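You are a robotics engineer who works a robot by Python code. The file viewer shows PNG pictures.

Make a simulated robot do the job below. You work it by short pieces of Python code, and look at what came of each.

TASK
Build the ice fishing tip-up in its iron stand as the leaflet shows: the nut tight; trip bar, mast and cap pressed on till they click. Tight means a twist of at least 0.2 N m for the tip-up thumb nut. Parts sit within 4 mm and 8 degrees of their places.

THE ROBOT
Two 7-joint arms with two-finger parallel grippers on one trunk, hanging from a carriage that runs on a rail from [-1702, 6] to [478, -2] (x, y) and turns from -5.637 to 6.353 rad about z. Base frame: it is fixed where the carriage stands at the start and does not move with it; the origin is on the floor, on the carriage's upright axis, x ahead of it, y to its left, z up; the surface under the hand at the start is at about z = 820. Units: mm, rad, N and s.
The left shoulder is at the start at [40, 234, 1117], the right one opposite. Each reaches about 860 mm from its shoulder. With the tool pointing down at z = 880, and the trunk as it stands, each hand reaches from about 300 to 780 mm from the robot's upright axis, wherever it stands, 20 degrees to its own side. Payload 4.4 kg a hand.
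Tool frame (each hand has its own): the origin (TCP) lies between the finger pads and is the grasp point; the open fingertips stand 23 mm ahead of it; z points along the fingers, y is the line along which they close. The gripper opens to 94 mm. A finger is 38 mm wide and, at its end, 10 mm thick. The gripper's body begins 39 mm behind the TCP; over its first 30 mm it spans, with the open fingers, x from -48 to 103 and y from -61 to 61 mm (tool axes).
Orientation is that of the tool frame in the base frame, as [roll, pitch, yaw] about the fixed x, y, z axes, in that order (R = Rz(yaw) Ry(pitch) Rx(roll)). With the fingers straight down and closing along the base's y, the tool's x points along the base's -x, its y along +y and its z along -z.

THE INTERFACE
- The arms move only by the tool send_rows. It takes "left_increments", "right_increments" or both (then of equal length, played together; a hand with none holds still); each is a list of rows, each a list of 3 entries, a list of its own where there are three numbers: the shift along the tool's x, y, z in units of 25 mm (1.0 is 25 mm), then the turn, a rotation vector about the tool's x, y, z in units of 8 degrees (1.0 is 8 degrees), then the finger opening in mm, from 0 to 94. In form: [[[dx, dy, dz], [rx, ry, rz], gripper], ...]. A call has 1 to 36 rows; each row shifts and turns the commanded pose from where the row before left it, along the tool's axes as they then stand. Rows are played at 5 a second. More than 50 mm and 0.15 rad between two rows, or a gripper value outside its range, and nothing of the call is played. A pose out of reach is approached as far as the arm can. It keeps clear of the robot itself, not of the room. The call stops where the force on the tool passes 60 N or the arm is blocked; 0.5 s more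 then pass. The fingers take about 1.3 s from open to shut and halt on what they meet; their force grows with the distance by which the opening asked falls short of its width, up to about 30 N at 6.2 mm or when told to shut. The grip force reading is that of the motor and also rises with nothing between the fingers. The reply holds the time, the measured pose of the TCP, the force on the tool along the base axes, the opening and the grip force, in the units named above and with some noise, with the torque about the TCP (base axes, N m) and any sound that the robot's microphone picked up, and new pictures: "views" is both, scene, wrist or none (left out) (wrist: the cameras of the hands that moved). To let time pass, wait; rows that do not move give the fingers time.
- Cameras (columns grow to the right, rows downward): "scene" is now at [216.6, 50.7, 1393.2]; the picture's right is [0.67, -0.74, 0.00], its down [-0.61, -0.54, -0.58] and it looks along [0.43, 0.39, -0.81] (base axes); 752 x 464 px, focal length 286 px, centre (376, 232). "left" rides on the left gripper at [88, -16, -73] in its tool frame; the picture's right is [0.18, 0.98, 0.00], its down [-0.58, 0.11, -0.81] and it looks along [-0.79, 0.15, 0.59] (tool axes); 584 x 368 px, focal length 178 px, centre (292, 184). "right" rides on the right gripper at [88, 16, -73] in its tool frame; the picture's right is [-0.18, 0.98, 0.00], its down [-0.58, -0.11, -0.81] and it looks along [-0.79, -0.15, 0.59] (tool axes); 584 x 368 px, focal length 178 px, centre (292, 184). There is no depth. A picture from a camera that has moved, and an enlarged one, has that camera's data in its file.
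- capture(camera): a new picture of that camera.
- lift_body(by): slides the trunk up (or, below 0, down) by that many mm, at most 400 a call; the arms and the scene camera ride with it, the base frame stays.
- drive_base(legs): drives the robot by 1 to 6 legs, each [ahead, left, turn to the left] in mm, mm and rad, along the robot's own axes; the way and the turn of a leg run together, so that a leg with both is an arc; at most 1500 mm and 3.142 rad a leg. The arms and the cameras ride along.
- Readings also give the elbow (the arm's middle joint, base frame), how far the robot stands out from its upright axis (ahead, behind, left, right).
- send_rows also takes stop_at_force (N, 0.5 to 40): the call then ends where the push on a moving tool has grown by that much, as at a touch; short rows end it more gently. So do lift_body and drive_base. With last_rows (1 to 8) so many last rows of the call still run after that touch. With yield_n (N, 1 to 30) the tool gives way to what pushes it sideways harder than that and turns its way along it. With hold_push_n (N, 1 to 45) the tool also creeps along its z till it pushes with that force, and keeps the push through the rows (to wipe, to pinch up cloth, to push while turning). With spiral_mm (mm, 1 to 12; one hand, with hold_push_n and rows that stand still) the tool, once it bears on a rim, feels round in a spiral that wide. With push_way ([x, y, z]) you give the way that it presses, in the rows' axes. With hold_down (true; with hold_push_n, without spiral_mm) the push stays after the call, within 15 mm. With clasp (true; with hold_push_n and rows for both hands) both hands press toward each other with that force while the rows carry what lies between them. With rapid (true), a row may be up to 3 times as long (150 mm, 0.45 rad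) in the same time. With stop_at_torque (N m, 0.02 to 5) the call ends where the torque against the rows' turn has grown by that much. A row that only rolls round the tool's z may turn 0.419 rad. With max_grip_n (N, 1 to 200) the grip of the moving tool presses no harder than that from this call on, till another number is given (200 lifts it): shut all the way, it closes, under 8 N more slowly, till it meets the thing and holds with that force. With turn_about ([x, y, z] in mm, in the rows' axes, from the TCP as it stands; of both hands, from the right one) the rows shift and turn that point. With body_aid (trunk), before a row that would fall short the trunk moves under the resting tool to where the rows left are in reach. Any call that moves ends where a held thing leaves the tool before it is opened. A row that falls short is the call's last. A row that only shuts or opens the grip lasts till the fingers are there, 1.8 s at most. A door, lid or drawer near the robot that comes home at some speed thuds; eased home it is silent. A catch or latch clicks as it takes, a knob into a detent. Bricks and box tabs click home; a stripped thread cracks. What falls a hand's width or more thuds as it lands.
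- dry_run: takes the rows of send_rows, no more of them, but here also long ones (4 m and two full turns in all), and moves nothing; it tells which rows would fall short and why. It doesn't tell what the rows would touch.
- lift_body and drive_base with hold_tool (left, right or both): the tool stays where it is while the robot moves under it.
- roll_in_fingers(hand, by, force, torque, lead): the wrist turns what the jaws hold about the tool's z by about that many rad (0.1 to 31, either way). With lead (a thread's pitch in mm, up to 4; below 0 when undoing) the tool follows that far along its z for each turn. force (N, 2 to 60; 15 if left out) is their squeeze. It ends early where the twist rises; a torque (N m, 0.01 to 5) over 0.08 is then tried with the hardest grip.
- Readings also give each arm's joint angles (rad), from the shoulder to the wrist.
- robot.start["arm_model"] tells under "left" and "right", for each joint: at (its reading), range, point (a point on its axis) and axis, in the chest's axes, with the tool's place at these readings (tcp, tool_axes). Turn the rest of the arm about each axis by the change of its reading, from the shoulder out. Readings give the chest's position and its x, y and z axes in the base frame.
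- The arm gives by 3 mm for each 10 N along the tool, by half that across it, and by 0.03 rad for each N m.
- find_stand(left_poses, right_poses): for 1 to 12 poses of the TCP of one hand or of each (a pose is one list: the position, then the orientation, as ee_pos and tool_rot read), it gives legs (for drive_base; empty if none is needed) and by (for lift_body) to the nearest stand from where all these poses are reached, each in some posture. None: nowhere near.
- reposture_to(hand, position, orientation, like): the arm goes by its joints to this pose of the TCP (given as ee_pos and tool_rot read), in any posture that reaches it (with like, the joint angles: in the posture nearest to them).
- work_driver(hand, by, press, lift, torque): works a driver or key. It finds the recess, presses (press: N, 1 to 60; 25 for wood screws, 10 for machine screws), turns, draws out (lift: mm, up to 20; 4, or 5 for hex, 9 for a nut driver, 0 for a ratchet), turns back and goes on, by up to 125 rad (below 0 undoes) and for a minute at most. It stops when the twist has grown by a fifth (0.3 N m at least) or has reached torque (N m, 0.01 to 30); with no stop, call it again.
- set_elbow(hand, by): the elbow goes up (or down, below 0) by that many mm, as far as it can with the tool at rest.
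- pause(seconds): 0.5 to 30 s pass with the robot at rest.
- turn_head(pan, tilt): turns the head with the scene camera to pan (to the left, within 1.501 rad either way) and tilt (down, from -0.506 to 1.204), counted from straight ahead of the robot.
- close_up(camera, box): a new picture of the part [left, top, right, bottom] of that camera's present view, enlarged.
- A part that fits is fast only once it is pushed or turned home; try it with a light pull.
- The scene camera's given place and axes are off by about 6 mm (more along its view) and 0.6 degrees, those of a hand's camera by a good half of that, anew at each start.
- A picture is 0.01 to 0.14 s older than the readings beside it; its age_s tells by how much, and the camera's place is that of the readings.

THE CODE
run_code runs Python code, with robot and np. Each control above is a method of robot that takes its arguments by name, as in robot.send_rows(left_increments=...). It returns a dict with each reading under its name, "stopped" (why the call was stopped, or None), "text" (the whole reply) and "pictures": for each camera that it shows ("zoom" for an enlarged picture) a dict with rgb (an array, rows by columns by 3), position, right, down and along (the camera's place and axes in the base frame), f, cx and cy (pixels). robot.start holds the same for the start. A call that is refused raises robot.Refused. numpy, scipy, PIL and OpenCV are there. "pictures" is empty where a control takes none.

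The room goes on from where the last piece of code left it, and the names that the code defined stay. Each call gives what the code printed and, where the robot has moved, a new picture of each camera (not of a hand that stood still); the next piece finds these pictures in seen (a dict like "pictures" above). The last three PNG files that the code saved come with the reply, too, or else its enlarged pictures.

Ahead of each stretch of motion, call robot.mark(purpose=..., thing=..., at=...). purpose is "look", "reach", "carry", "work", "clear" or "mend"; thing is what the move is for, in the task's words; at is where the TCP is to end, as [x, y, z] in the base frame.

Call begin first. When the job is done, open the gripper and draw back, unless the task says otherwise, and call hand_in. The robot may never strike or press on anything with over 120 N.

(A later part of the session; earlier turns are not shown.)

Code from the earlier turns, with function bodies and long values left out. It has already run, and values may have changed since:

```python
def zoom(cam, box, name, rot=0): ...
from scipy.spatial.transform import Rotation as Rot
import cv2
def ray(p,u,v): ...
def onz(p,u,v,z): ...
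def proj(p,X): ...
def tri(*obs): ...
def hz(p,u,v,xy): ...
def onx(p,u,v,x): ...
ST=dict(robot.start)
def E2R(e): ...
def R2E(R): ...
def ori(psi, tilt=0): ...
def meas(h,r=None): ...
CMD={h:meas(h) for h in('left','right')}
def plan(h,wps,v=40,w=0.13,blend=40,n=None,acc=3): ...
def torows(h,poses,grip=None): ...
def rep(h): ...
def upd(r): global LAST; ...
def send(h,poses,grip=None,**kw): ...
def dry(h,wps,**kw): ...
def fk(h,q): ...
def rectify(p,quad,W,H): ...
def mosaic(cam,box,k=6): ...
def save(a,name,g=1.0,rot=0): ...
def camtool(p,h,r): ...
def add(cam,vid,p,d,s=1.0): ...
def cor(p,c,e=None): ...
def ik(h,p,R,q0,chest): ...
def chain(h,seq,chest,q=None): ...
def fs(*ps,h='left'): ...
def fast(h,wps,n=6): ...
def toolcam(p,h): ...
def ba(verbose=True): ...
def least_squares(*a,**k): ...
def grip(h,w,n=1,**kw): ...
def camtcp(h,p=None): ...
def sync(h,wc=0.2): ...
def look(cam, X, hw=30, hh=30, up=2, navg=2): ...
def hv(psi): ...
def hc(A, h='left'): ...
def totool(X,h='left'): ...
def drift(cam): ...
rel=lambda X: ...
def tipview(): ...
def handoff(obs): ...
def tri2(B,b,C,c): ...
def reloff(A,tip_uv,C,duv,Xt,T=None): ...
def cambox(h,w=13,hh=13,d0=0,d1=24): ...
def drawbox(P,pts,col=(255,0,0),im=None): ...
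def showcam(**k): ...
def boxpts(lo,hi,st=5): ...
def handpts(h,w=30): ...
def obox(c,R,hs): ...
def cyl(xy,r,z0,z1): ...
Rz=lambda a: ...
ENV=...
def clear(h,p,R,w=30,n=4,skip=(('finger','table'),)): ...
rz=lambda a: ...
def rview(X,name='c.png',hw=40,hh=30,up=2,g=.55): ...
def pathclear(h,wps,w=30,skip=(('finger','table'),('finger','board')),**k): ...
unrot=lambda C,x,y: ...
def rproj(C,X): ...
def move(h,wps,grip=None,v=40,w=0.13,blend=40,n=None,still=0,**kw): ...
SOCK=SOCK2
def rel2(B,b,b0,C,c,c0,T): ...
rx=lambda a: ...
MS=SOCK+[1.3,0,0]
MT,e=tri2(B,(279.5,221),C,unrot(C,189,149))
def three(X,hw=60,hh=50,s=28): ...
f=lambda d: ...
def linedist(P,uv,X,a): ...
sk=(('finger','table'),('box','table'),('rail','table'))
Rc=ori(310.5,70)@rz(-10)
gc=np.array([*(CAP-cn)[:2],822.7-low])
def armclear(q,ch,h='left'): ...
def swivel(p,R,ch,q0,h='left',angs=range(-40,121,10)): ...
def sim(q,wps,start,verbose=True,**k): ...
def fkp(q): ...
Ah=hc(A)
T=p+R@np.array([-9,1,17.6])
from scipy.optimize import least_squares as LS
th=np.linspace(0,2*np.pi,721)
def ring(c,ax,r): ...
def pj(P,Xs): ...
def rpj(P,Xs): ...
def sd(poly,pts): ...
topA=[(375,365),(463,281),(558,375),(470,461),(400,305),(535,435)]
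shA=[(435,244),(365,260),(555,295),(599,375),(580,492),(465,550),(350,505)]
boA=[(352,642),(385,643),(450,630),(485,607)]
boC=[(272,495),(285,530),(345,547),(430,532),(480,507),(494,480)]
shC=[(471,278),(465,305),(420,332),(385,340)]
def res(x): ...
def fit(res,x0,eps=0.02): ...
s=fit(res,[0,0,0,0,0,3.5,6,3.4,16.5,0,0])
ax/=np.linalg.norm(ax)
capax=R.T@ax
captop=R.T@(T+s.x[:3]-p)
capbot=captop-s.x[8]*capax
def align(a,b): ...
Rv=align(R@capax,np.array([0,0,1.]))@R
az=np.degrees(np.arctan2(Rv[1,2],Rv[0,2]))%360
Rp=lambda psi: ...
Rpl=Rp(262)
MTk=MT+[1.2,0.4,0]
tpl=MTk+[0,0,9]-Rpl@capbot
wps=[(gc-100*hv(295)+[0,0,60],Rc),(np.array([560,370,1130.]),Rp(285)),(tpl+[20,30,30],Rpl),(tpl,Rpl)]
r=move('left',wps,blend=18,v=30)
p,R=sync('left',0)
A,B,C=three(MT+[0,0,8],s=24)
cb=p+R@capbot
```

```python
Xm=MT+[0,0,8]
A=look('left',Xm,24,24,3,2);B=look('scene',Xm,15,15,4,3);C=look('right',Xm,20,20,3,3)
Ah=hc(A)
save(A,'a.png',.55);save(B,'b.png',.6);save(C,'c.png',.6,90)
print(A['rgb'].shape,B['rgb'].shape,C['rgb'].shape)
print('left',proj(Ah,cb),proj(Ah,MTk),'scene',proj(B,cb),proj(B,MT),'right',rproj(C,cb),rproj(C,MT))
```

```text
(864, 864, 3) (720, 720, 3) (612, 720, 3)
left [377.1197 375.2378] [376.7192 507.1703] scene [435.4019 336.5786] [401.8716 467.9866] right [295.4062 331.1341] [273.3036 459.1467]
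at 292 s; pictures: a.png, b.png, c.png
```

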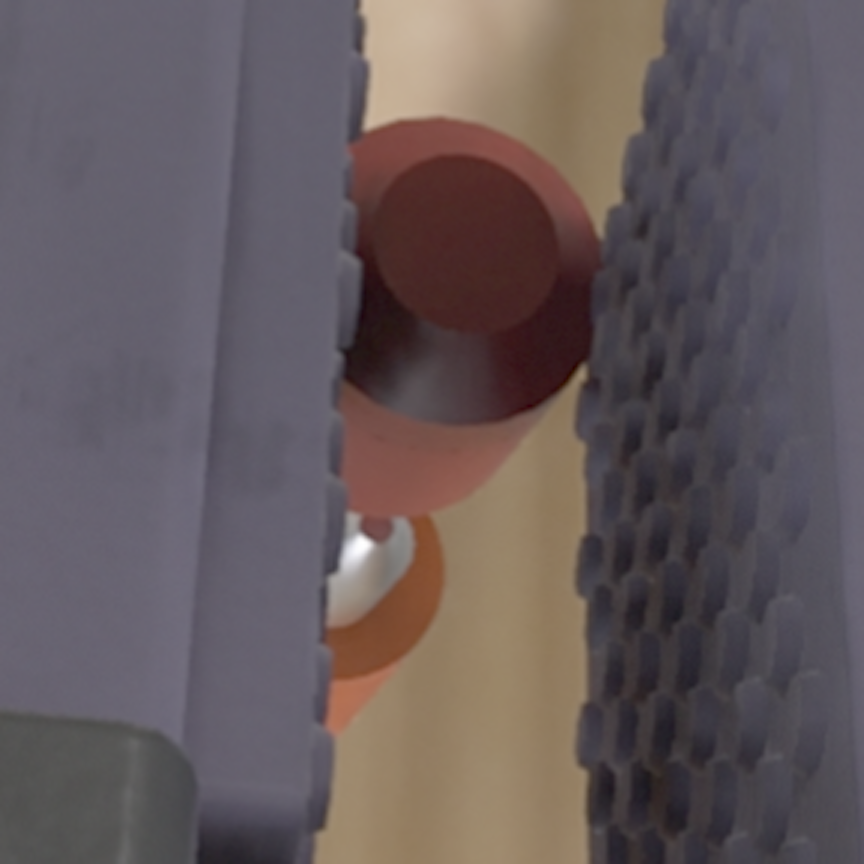

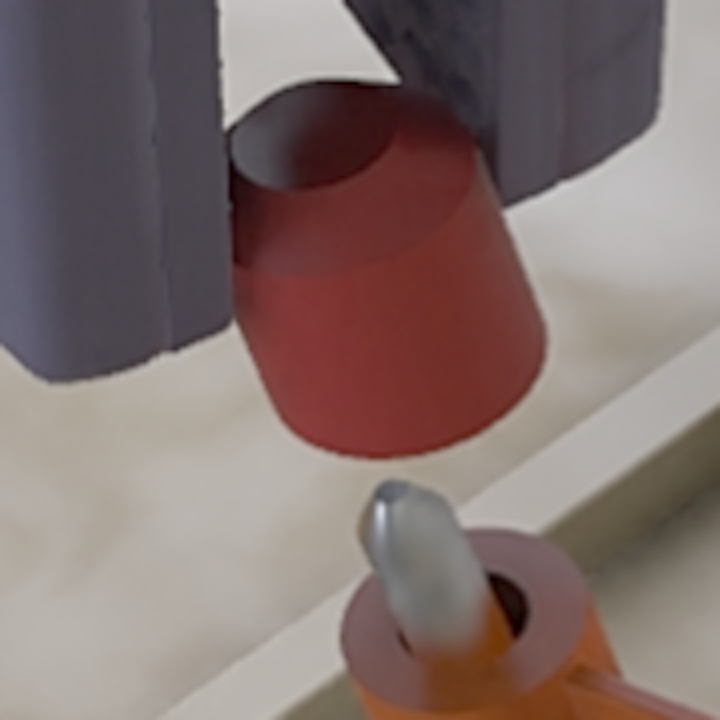

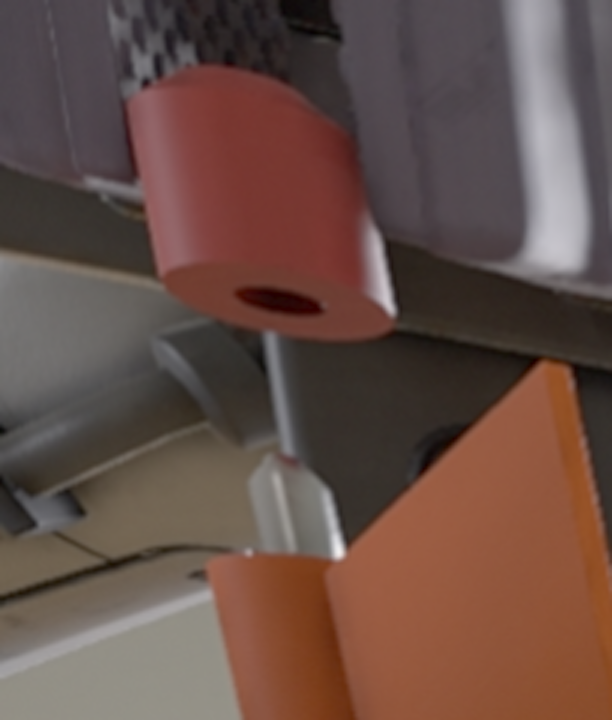

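```python
boB=[(278,413),(310,444),(370,457),(440,446),(500,417),(538,378),(547,345)]
shB=[(235,265),(290,278),(360,268),(430,235),(473,180),(472,135)]
toB=[(230,150),(250,180),(300,191),(360,172),(397,125),(385,92),(330,79),(265,105)]
def resB(x):
    ax=np.array([x[2]/100,x[3]/100,1]);ax/=np.linalg.norm(ax);o=x[:2];k=x[4]
    return np.r_[sd(pj(B,ring(cb,ax,6.9*k))+o,boB),sd(pj(B,ring(cb+12.9*k*ax,ax,6.9*k))+o,shB),sd(pj(B,ring(cb+15.63*k*ax,ax,3.94*k))+o,toB)]
s=fit(resB,[-25,20,0,0,1],0.01);print(s.x.round(2),s.fun.round(1))
bB=proj(B,cb)+s.x[:2];print(bB)
def rel3(a,a0,b,b0,c,c0,T):
    f=lambda d:np.r_[(proj(Ah,cb)-proj(Ah,cb-d)-(np.array(a)-a0)),proj(B,T+d)-proj(B,T)-(np.array(b)-b0),rproj(C,T+d)-rproj(C,T)-(np.array(c)-c0)]
    s=LS(f,np.zeros(3));print(s.x.round(2),s.fun.round(1));return s.x
d=rel3(proj(Ah,cb),(377,527),bB,(392,490),(279,301),(281,456),MT)
rel2(B,bB,(392,490),C,(279,301),(281,456),MT)
```

```text
[-26.64  21.66   1.86   1.67   1.01] [-0.1 -1.4  0.9  2.6  1.2 -1.2  0.4 -1.6 -1.9 -0.1 -1.5 -1.9  0.1 -2.5
 -0.1  1.8  3.3  0.7 -2.9 -0.1  4.8]
[408.763  358.2397]
[ 2.5  -3.66 10.92] [ 3.5  0.4  2.2 -1.   1.4  0.8]
[ 2.4  -3.65 10.95] res [ 0.2 -0.3 -0.4  0.3]
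at 292 s; pictures: none, as the robot has not moved
```

```python
p,R=CMD['left']
R2=align(np.array([0.012,0.008,1.])/np.linalg.norm([0.012,0.008,1.]),np.array([0,0,1.]))@R
cb2=cb+[-2.45,3.65,-7.5]
t2=cb2-R2@capbot
robot.mark(purpose='carry',thing='cap',at=[float(x) for x in t2])
r=move('left',[(t2,R2)],n=3)
p,R=sync('left',0);cb=p+R@capbot
Xm=MT+[0,0,4]
B=look('scene',Xm,15,15,4,3);C=look('right',Xm,20,20,3,3)
save(B,'b.png',.6);save(C,'c.png',.6,90)
print(cb,'scene',proj(B,cb),proj(B,MT),'right',rproj(C,cb),rproj(C,MT))
```

```text
left t 293.0 pos [ 471.2  323.9 1158.8] err [0.1 0.7 0.3] rot err [0.06 0.   0.07] F [-0.1, 0.1, -0.8] M [0.02, 0.02, -0.02] w 12.9 gf 30.0 q [ 1.64  1.65 -1.32  2.17 -0.27  1.3  -1.04] stop None {"left joints allow a turn about the tool's z of": [1.92, -4.014]}
sync read [0.1 0.7 0.3] [0.06 0.   0.07] cam [ 0.4 -0.1  0.1] [ 0.11  0.09 -0.01]
[ 467.5905  309.1617 1127.5096] scene [371.9043 369.0031] [377.8716 419.9866] right [289.9131 385.885 ] [273.3036 405.1467]
at 293 s; pictures: scene, left, b.png, c.png
```

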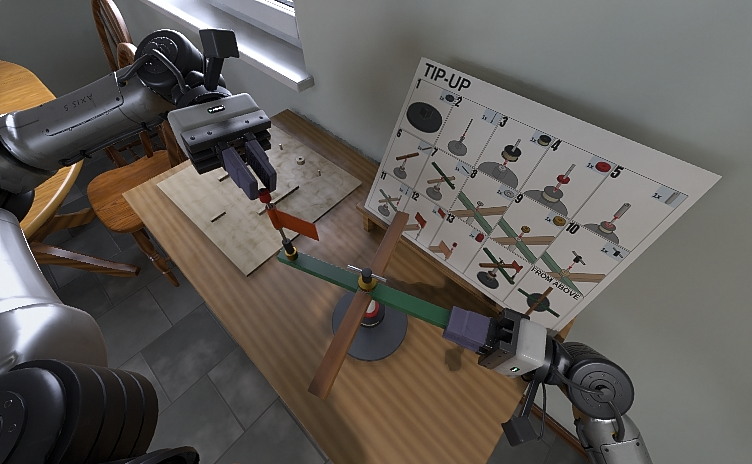

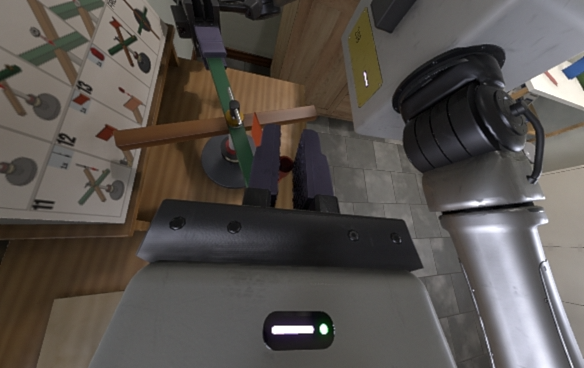

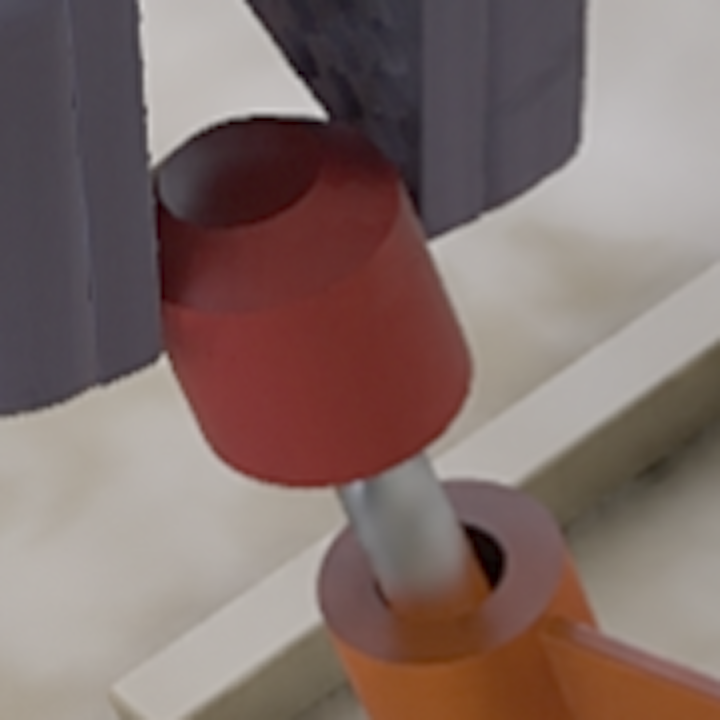

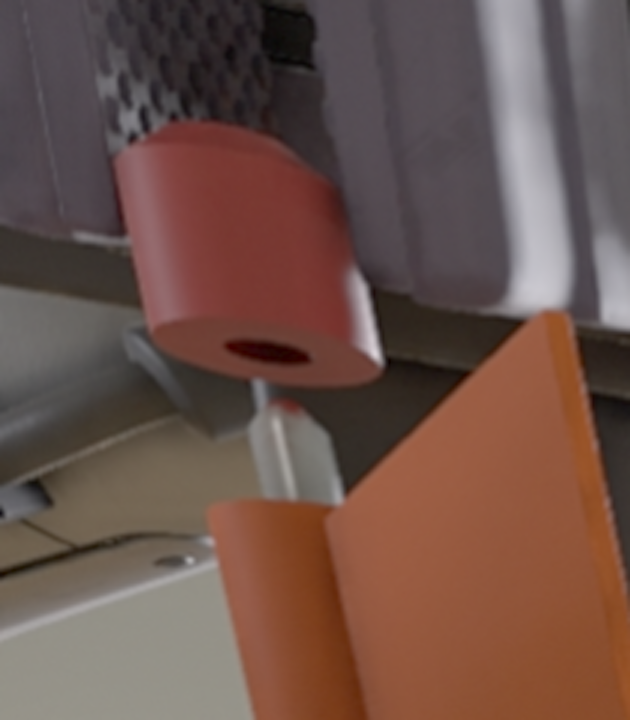

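```python
d=rel2(B,(334.8,387.7),(368,442),C,(268,351),(281,402),MT)
print(ST['right_ft_force'],ST['left_ft_force'])
```

```text
[-0.19  0.51  4.07] res [ 0.6 -0.6 -1.1  0.6]
[-0.1, -1.3, -1.1] [-0.1, 0.1, -0.8]
at 293 s; pictures: none, as the robot has not moved
```

```python
p,R=CMD['left'];pz0=p.copy()
robot.mark(purpose='work',thing='cap',at=[float(x) for x in p+[0.2,-0.5,-14]])
poses=[(p+[0.2,-0.5,-1.5],R),(p+[0.2,-0.5,-3],R)]+[(p+[0.2,-0.5,-z],R) for z in np.arange(4,17.1,1.0)]
ST.pop('heard',None)
r=send('left',poses,stop_at_force=6)
print(r['stopped'],r.get('heard'),np.array(ST['left_ee_pos'])-pz0,ST['right_ft_force'])
Xm=MT+[0,0,-3]
B=look('scene',Xm,20,20,3,2);C=look('right',Xm,20,20,3,2)
save(B,'b.png',.6);save(C,'c.png',.6,90)
```

```text
left t 296.9 pos [ 471.5  324.6 1146.6] err [-0.   1.6  4.9] rot err [-0.03 -0.    0.05] F [0.3, 0.1, 2.3] M [-0.03, 0.0, 0.02] w 12.7 gf 29.8 q [ 1.62  1.66 -1.34  2.18 -0.28  1.28 -1.08] stop stopped in row 16 (left hand): the force on the tool changed by as much as was asked; the commanded pose now lies on the row's line, as far along as the tool got {"left joints allow a turn about the tool's z of": [1.92, -4.014], 'stopped in row 16 (left hand)': "the force on the tool changed by as much as was asked; the commanded pose now lies on the row's line, as far along as the tool got"}
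stopped in row 16 (left hand): the force on the tool changed by as much as was asked; the commanded pose now lies on the row's line, as far along as the tool got None [  0.1591   1.107  -12.0835] [-0.3, -0.6, -0.1]
at 297 s; pictures: scene, left, b.png, c.png
```

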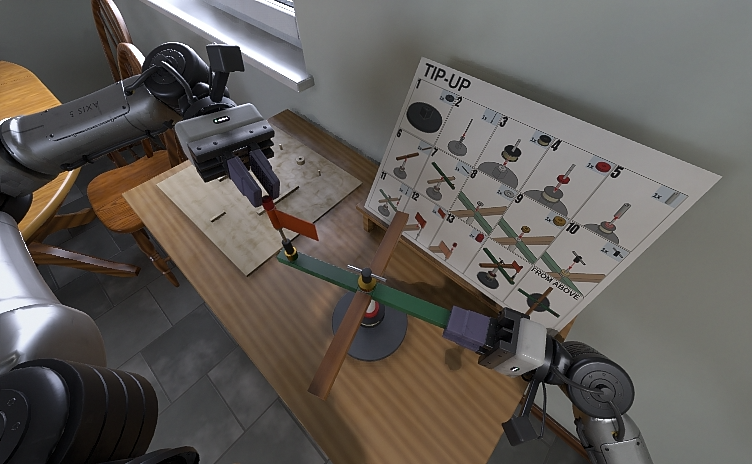

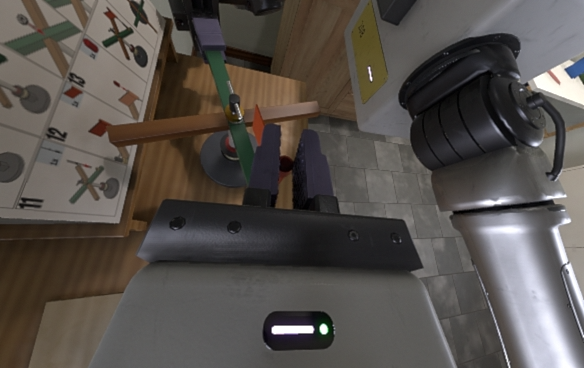

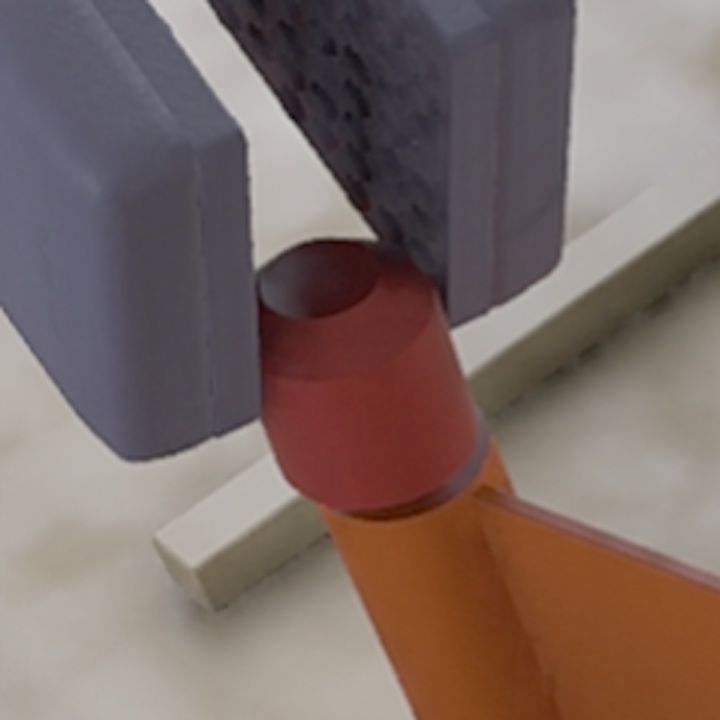

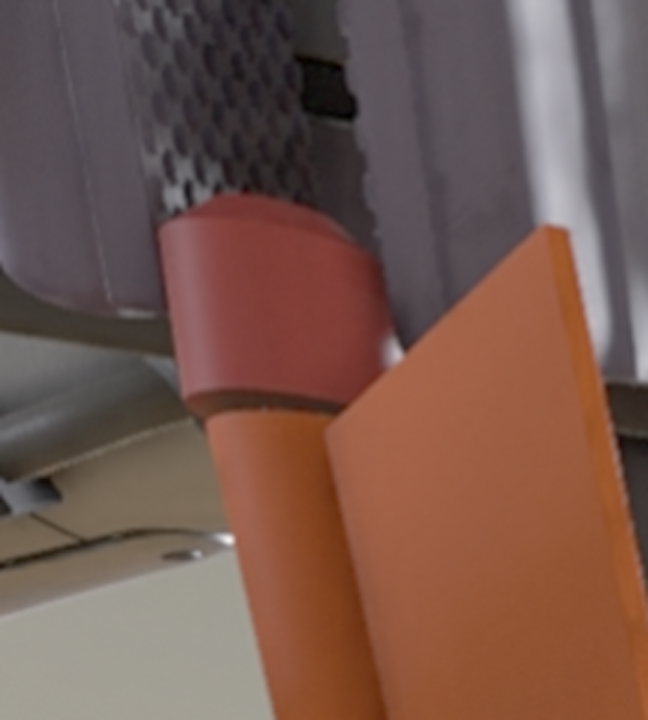

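```python
print(r['text'][:1500])
p,R=sync('left',0)
poses=[(p+[0,0,-z],R) for z in np.arange(1,7.1,0.6)]
r=send('left',poses,stop_at_force=9)
print(r['stopped'],r.get('heard'),np.array(ST['left_ee_pos'])-pz0,ST['right_ft_force'])
B=look('scene',Xm,20,20,3,2);C=look('right',Xm,20,20,3,2)
save(B,'b.png',.6);save(C,'c.png',.6,90)
```

```text
time: 296.9
left_ee_pos: [471.5, 324.6, 1146.6]
left_tool_rot: [2.791, -1.209, -1.334]
left_ft_force: [0.3, 0.1, 2.3]
left_moment: [-0.03, 0.0, 0.02]
left_gripper_width: 12.7
left_grip_force: 29.8
left_joint angles: [1.616, 1.656, -1.342, 2.178, -0.281, 1.285, -1.08]
left_elbow: [205.0, 608.4, 1122.2]
right_ee_pos: [558.2, 35.5, 984.8]
right_tool_rot: [1.589, -0.004, -2.809]
right_ft_force: [-0.3, -0.6, -0.1]
right_moment: [0.01, 0.02, 0.04]
right_gripper_width: 15.7
right_grip_force: 18.1
right_joint angles: [0.717, 0.454, -0.876, 1.986, -1.072, 0.894, -2.543]
right_elbow: [454.3, -375.8, 870.5]
left joints allow a turn about the tool's z of: [1.92, -4.014]
trunk travel left (down, up): [-332.0, 438.0]
robot x, y, heading: [171.2, -0.3, -0.004]
stands out: [505.0, 94.0, 679.0, 455.0]
chest position: [168.8, -1.1, 1114.9]
chest axes: [[1.0, 0.0038, 0.0001], [-0.0038, 1.0, 0.0001], [-0.0001, -0.0001, 1.0]]
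head pan, tilt: [0.731, 0.951]
stopped in row 16 (left hand): the force on the tool changed by as much as was asked; the commanded pose now lies on the row's line, as far along as the tool got
sync read [0. 0. 0.] [0. 0. 0.] cam [-1.  -1.7 -1.3] [ 0.03 -0.    0.01]
left t 299.2 pos [ 472.   324.7 1144.7] err [1.  1.  5.8] rot err [-0.11 -0.33  0.05] F [-0.5, 0.0, 1.9] M [-0.01, -0.08, 0.02] w 12.6 gf 30.6 q [ 1.61  1.66 -1.34  2.18 -0.28  1.28 -1.1 ] stop stopped in row 9 (left hand): the force on the tool changed by as much as was asked; the commanded pose now lies on the row's line, as far along as the tool got {"left joints allow a turn about the tool's z of": [1.92, -4.014], 'heard': 'snap', 'stopped in row 9 (left hand)': "the force on the tool changed by as much as was asked; the commanded pose now lies on the row's line, as far along as the tool got"}
stopped in row 9 (left hand): the force on the tool changed by as much as was asked; the commanded pose now lies on the row's line, as far along as the tool got snap [  0.6591   1.207  -13.9835] [0.4, 1.2, -0.9]
at 299 s; pictures: scene, b.png, c.png
```

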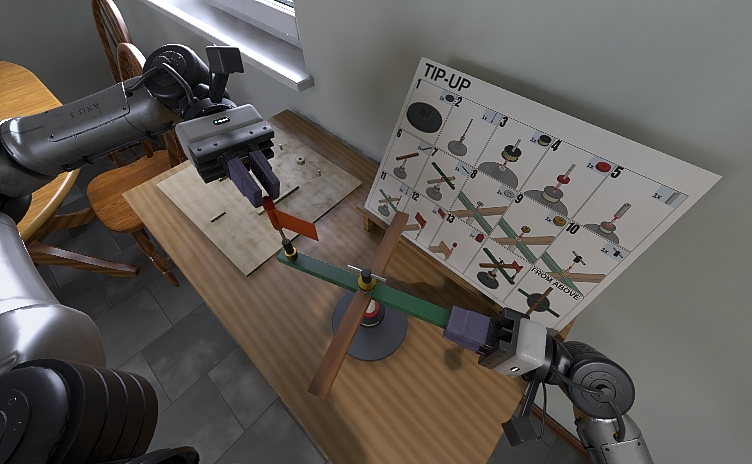

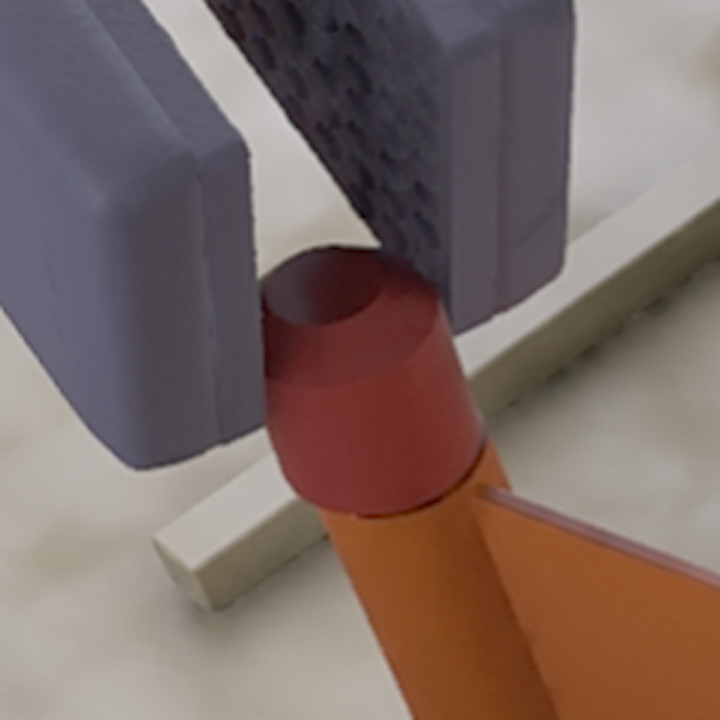

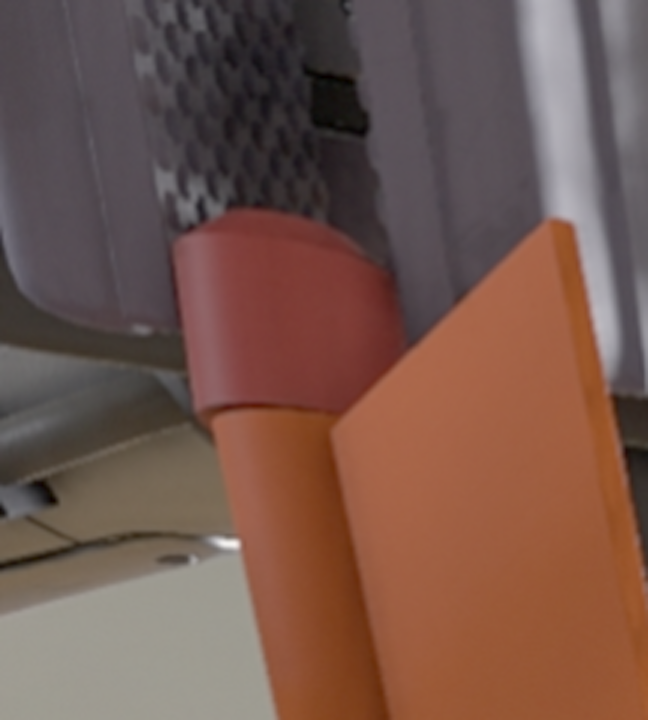

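```python
p,R=CMD['left'];ps0=p.copy()
robot.mark(purpose='work',thing='cap',at=[float(x) for x in p+[0,0,2.5]])
poses=[(p+[0,0,z],R) for z in (0.8,1.5,2.0,2.5,2.5,2.5)]
r=send('left',poses,stop_at_force=5)
print(r['stopped'],r.get('heard'),np.array(ST['left_ee_pos'])-ps0,r.get('left_mean force'),ST['right_ft_force'])
B=look('scene',Xm,20,20,3,2);C=look('right',Xm,20,20,3,2)
save(B,'b.png',.6);save(C,'c.png',.6,90)
```

```text
left t 300.6 pos [ 471.6  324.6 1146.7] err [-0.4 -0.1 -0.5] rot err [-0.1   0.16 -0.08] F [-0.5, 0.2, 0.0] M [0.0, -0.01, 0.01] w 12.6 gf 30.0 q [ 1.61  1.66 -1.34  2.18 -0.28  1.28 -1.09] stop None {'left_mean force': [-0.29, 0.46, 0.11], 'right_mean force': [0.2, 0.93, -0.05], "left joints allow a turn about the tool's z of": [1.92, -4.014], 'heard': 'pop'}
None pop [-0.4 -0.1  2. ] [-0.29, 0.46, 0.11] [0.2, 1.0, -0.2]
at 301 s; pictures: scene, b.png, c.png
```

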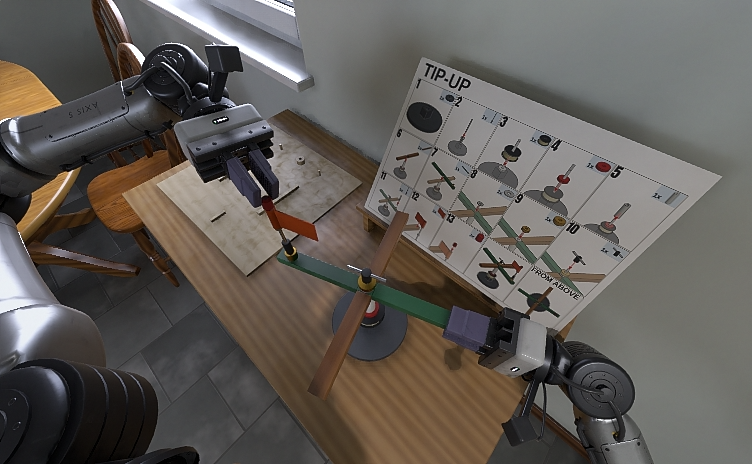

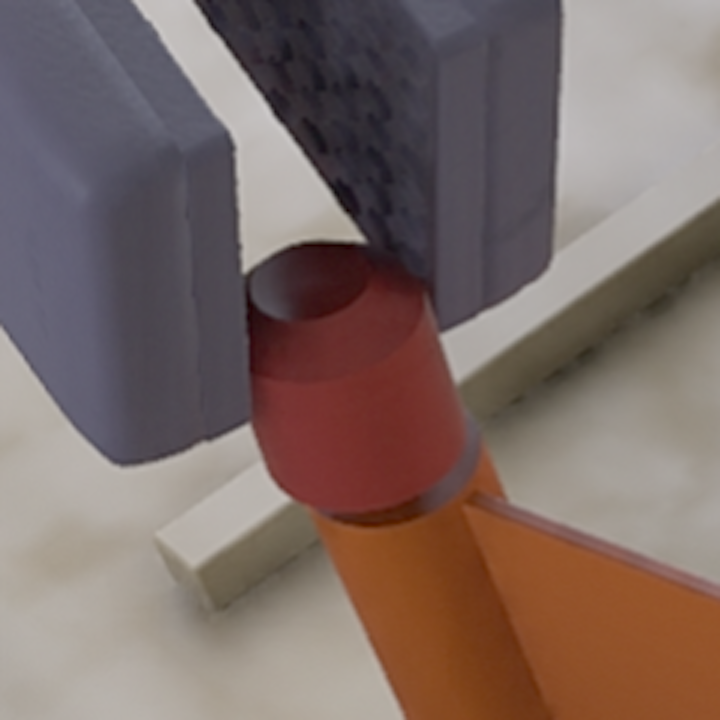

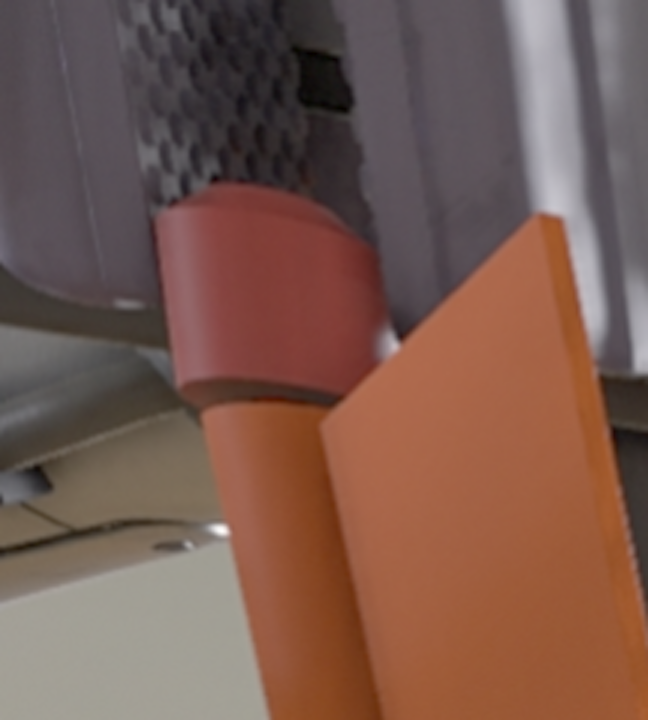

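```python
p,R=CMD['left']
robot.mark(purpose='mend',thing='cap',at=[float(x) for x in p+[0,0,14]])
r=send('left',[(p+[0,0,z],R) for z in (3,7,11,14)],stop_at_force=5)
print(r['stopped'],r.get('heard'))
p,R=sync('left',0);cb=p+R@capbot
Xm2=MT+[0,0,4]
A=look('left',Xm2,24,24,3,2);B=look('scene',Xm2,15,15,4,3);C=look('right',Xm2,20,20,3,3);Ah=hc(A)
save(A,'a.png',.55);save(B,'b.png',.6);save(C,'c.png',.6,90)
print(cb,'left',proj(Ah,cb),proj(Ah,p+R@captop),'scene',proj(B,cb),proj(B,MT),'right',rproj(C,cb),rproj(C,MT))
```

```text
left t 301.8 pos [ 472.6  323.8 1160.6] err [ 0.6 -0.9 -0.6] rot err [-0.1   0.16 -0.2 ] F [-0.7, -0.8, -1.4] M [-0.01, 0.03, -0.03] w 12.6 gf 29.9 q [ 1.63  1.65 -1.31  2.17 -0.27  1.29 -1.05] stop None {"left joints allow a turn about the tool's z of": [1.92, -4.014]}
None None
sync read [ 0.6 -0.9 -0.6] [-0.1   0.16 -0.2 ] cam [-0.4 -1.1 -1.8] [-0.03  0.18 -0.06]
[ 468.4358  309.2647 1128.8484] left [395.1197 465.2378] [485.0221 334.2112] scene [376.4234 341.8592] [377.8716 419.9866] right [299.7677 370.5414] [273.3036 405.1467]
at 302 s; pictures: scene, left, a.png, b.png, c.png
```

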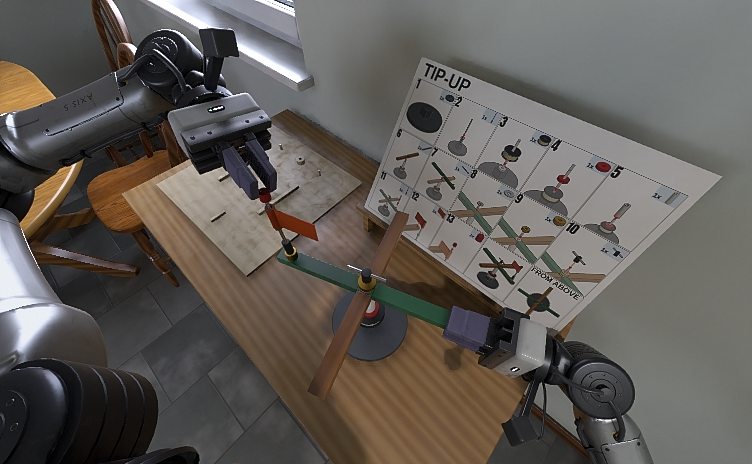

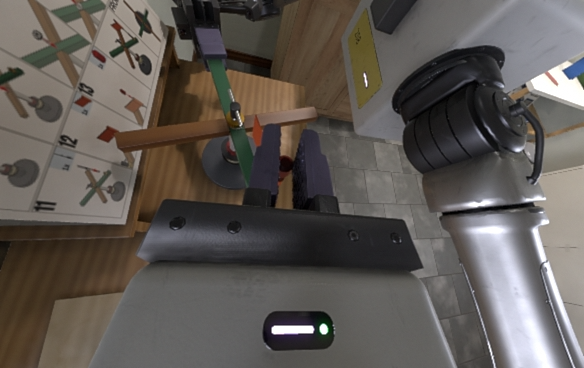

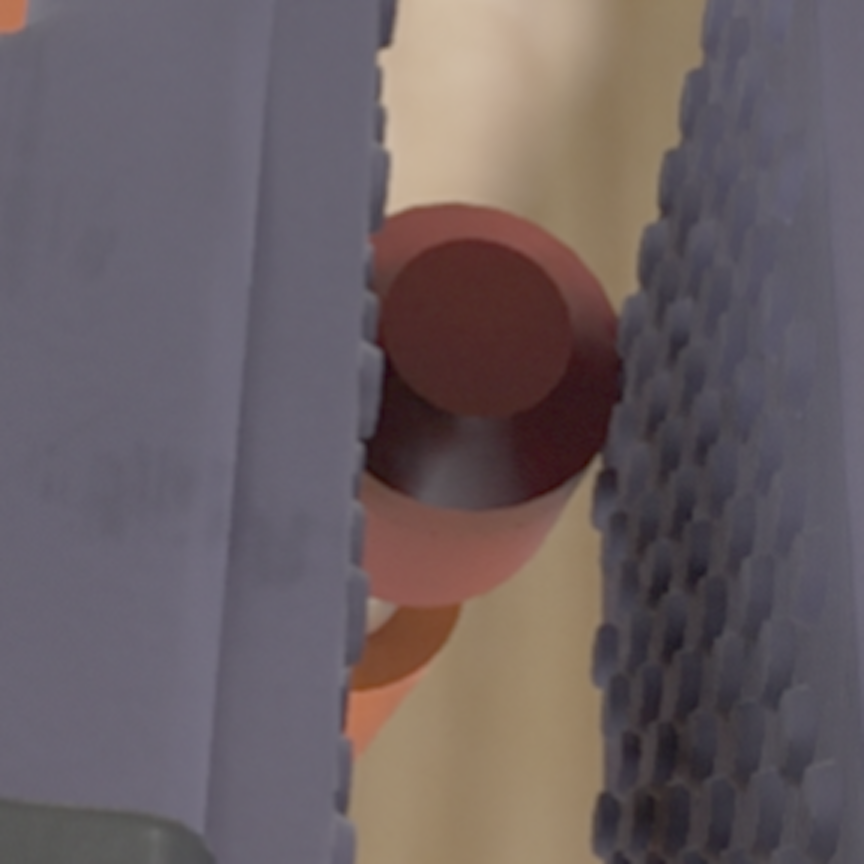

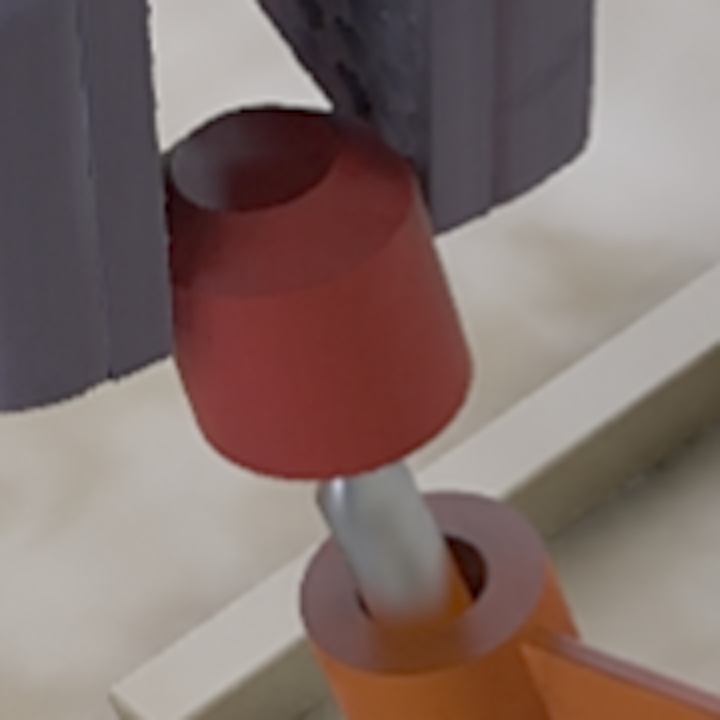

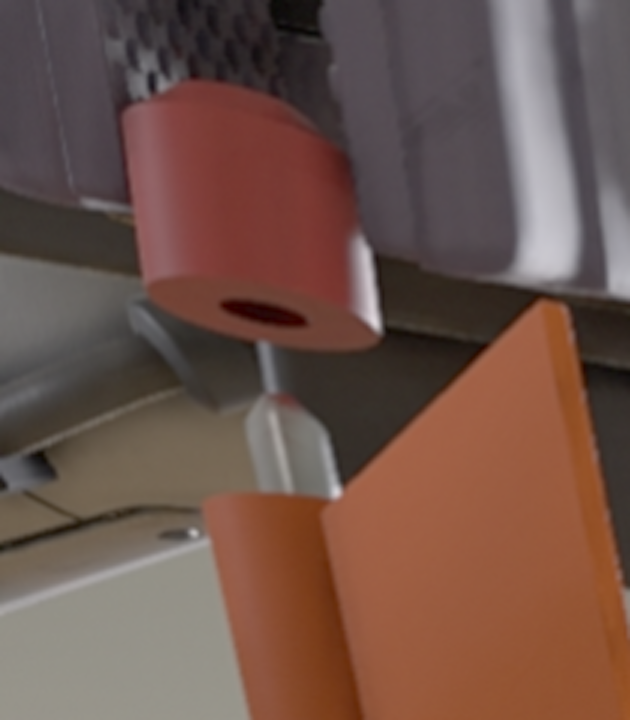

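```python
topA=[(381,325),(473,239),(571,333),(481,417)];shA=[(450,203),(375,232),(570,243),(619,318),(600,452),(480,510),(368,472)];boA=[(372,596),(430,606),(480,596),(520,565)]
toB=[(171,175),(195,203),(240,211),(300,192),(335,150),(325,117),(280,105),(205,128)];shB=[(175,283),(235,297),(310,286),(380,248),(415,190)];boB=[(205,435),(245,467),(305,478),(375,466),(435,435),(468,395),(472,372)]
boC=[(146,290),(170,316),(240,340),(320,351),(365,347),(382,335),(350,308),(290,287),(210,276),(160,279)];shC=[(124,113),(150,99),(200,98),(270,115),(345,155)]
T=p+R@captop
def res3(x):
    c=T+x[:3];ax=np.array([x[3]/100,x[4]/100,1]);ax/=np.linalg.norm(ax)
    rt,r,h1,h2=x[5:9];o=x[9:11];ob=x[11:13]
    return np.r_[sd(pj(Ah,ring(c,ax,rt)),topA),sd(pj(Ah,ring(c-h1*ax,ax,r)),shA),sd(pj(Ah,ring(c-h2*ax,ax,r)),boA),
                 sd(pj(B,ring(c,ax,rt))+ob,toB),sd(pj(B,ring(c-h1*ax,ax,r))+ob,shB),sd(pj(B,ring(c-h2*ax,ax,r))+ob,boB),
                 sd(rpj(C,ring(c-h2*ax,ax,r))+o,boC),sd(rpj(C,ring(c-h1*ax,ax,r))+o,shC),o/20,ob/20]
s=fit(res3,[0,0,0,0,0,4,7,3,16,-30,-55,-40,35]);print(s.x.round(2),s.fun.std())
x=s.x;ax=np.array([x[3]/100,x[4]/100,1]);ax/=np.linalg.norm(ax);cbn=T+x[:3]-x[8]*ax
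print('axis',ax,'tool',R.T@ax)
bB=proj(B,cbn)+x[11:13];print(bB,rproj(C,cbn)+x[9:11])
d=rel2(B,bB,(349,452),C,(264,313),(278,396),MT)
Xq=MT-[0,0,65]
B2=look('scene',Xq,30,38,2,2);C2=look('right',Xq,62,30,1,2)
save(B2,'b.png',.6);save(C2,'c.png',.6,90)
for z in (0,10,50,110,130): print(z,proj(B2,MT-[0,0,z]).round(1),rproj(C2,MT-[0,0,z]).round(1))
print(MS,SOCK)
```

```text
[ -0.33  -1.04  -2.03   7.01   0.77   3.99   7.07   2.78  16.12 -13.56
 -81.17 -46.08 -20.2 ] 2.612555111809167
axis [0.07   0.0077 0.9975] tool [ 0.9371  0.0497 -0.3455]
[334.1307 382.3723] [265.316  313.1248]
[ 0.41 -1.23  6.04] res [ 0.2 -0.3 -0.4  0.2]
0 [200.9 102. ] [ 91.1 105. ]
10 [229.2 163.9] [101.  147.5]
50 [330.5 386.2] [139.4 312.9]
110 [454.9 659.1] [193.9 547.6]
130 [490.6 737.3] [211.3 622.5]
[ 467.9661  306.7558 1005.8389] [ 466.6661  306.7558 1005.8389]
at 302 s; pictures: b.png, c.png
```

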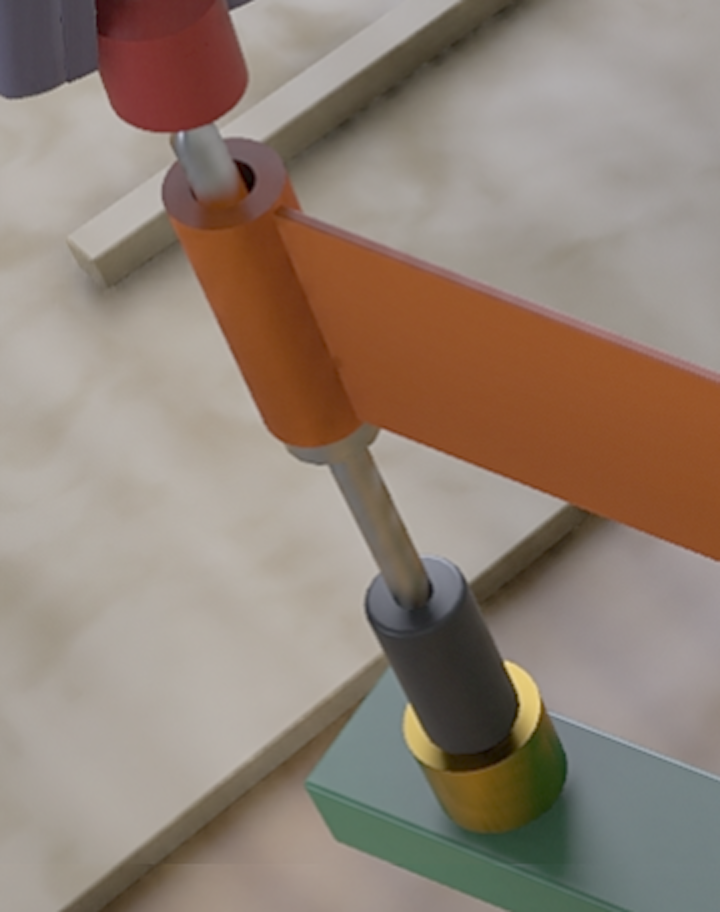

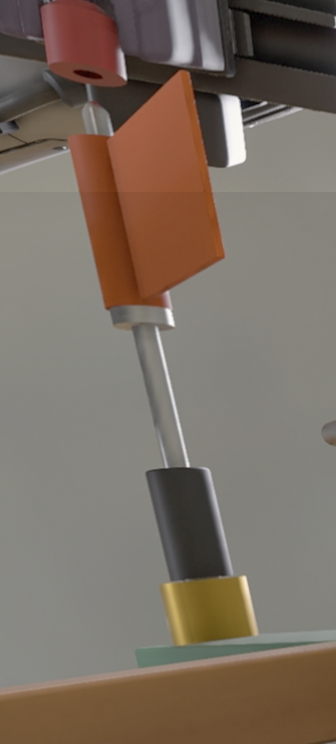

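```python
capbot=R.T@(cbn-p);capax=R.T@ax;captop=capbot+16.1*capax
ca=capax.copy();ca[1]=0.04;ca/=np.linalg.norm(ca)
mx=np.array([-0.008,0.011,1]);mx/=np.linalg.norm(mx)
R2=align(R@ca,mx)@R
t2=cbn-d+3.0*mx-R2@capbot
print(t2-p,clear('left',t2-14*mx,R2,13,3,sk))
robot.mark(purpose='mend',thing='cap',at=[float(v) for v in t2-13*mx])
r=move('left',[(t2,R2)],n=3)
p,R=sync('left',0);cb=p+R@capbot
B=look('scene',Xm2,15,15,4,3);C=look('right',Xm2,20,20,3,3)
save(B,'b.png',.6);save(C,'c.png',.6,90)
```

```text
[-3.4058  1.4053 -2.777 ] [(1.1, 'finger', 'flag'), (1.5, 'finger', 'mast'), (41.0, 'finger', 'mcol')]
left t 302.8 pos [ 467.4  324.4 1158.1] err [-1.3 -0.7  0.9] rot err [ 0.37 -0.05  0.09] F [-0.1, -0.7, -0.1] M [-0.01, -0.01, -0.02] w 12.6 gf 30.0 q [ 1.63  1.67 -1.31  2.18 -0.28  1.28 -1.13] stop None {"left joints allow a turn about the tool's z of": [1.92, -4.189]}
sync read [-1.3 -0.7  0.9] [ 0.37 -0.05  0.09] cam [-0.6 -0.5  0.5] [ 0.29 -0.13  0.01]
at 303 s; pictures: scene, left, b.png, c.png
```

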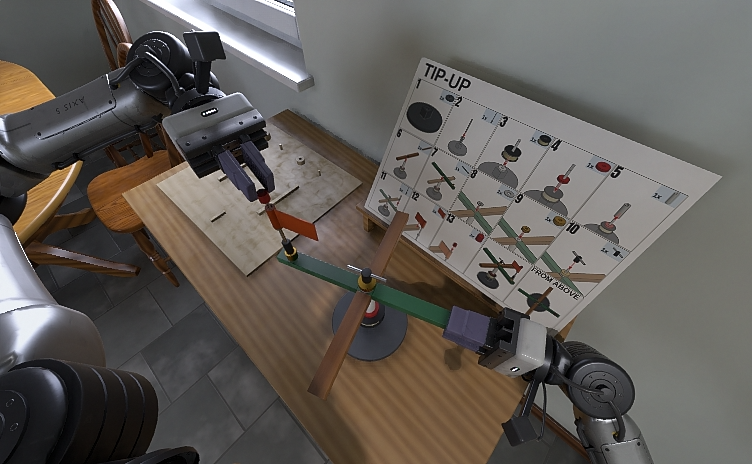

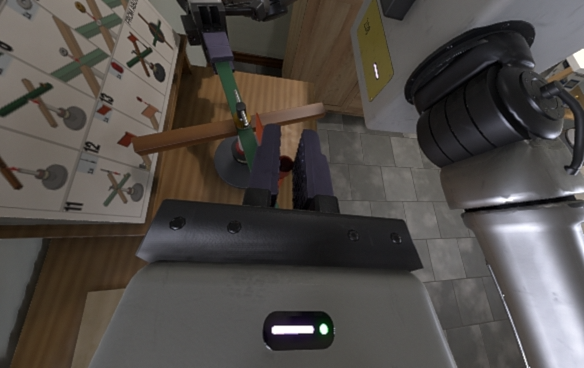

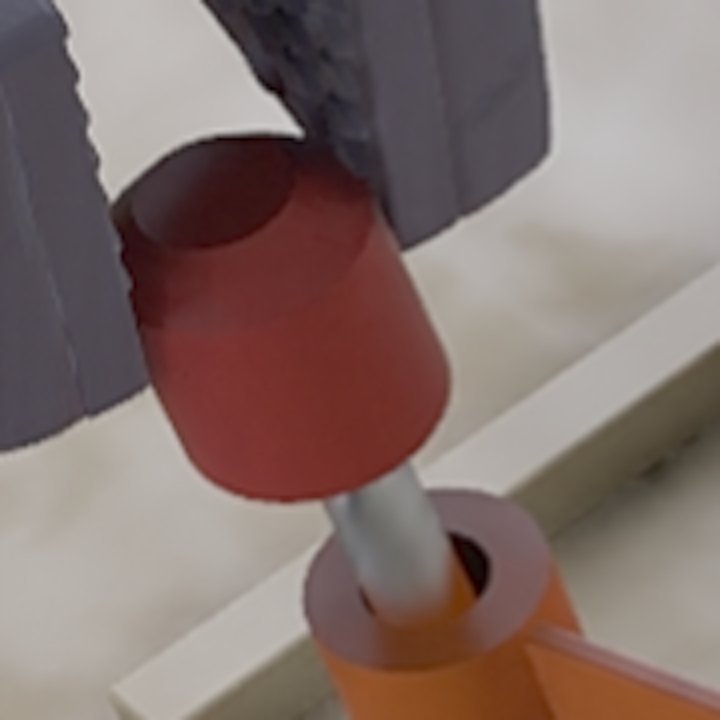

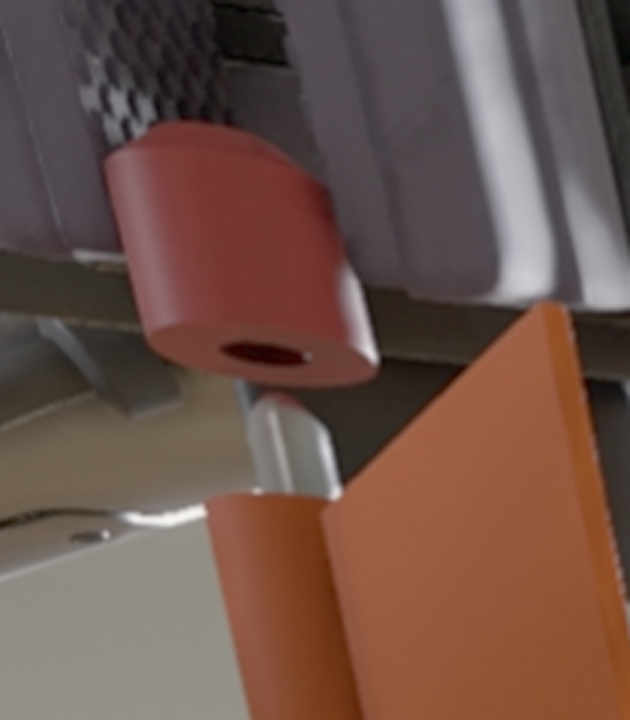

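```python
d=rel2(B,(316,403),(351,450),C,(264,353),(278,395),MT)
dl=d-d[2]*mx;print(dl)
assert np.linalg.norm(dl)<1.5
p,R=CMD['left'];pz1=p.copy()
poses=[(p-dl-z*mx,R) for z in [1.5,3,4.5,6,7.5,9,10.5]+list(np.arange(11.3,20,0.6))]
r=send('left',poses,stop_at_force=12)
print(r['stopped'],r.get('heard'),np.array(ST['left_ee_pos'])-pz1,ST['right_ft_force'])
B=look('scene',Xm,20,20,3,2);C=look('right',Xm,20,20,3,2)
save(B,'b.png',.6);save(C,'c.png',.6,90)
```

```text
[-0.37  0.74  3.46] res [ 0.3 -0.4 -0.6  0.4]
[-0.3473  0.7069  0.0003]
left t 307.1 pos [ 469.2  325.4 1143.8] err [0.9 1.8 5.6] rot err [-0.59 -0.01  0.03] F [0.3, -0.5, 2.8] M [-0.09, -0.03, 0.0] w 12.7 gf 29.7 q [ 1.6   1.68 -1.33  2.2  -0.29  1.26 -1.18] stop stopped in row 19 (left hand): the force on the tool changed by as much as was asked; the commanded pose now lies on the row's line, as far along as the tool got {"left joints allow a turn about the tool's z of": [1.745, -4.189], 'heard': 'snap', 'stopped in row 19 (left hand)': "the force on the tool changed by as much as was asked; the commanded pose now lies on the row's line, as far along as the tool got"}
stopped in row 19 (left hand): the force on the tool changed by as much as was asked; the commanded pose now lies on the row's line, as far along as the tool got snap [  1.4431   0.8778 -14.0829] [0.0, 0.9, -1.4]
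at 307 s; pictures: scene, left, b.png, c.png
```

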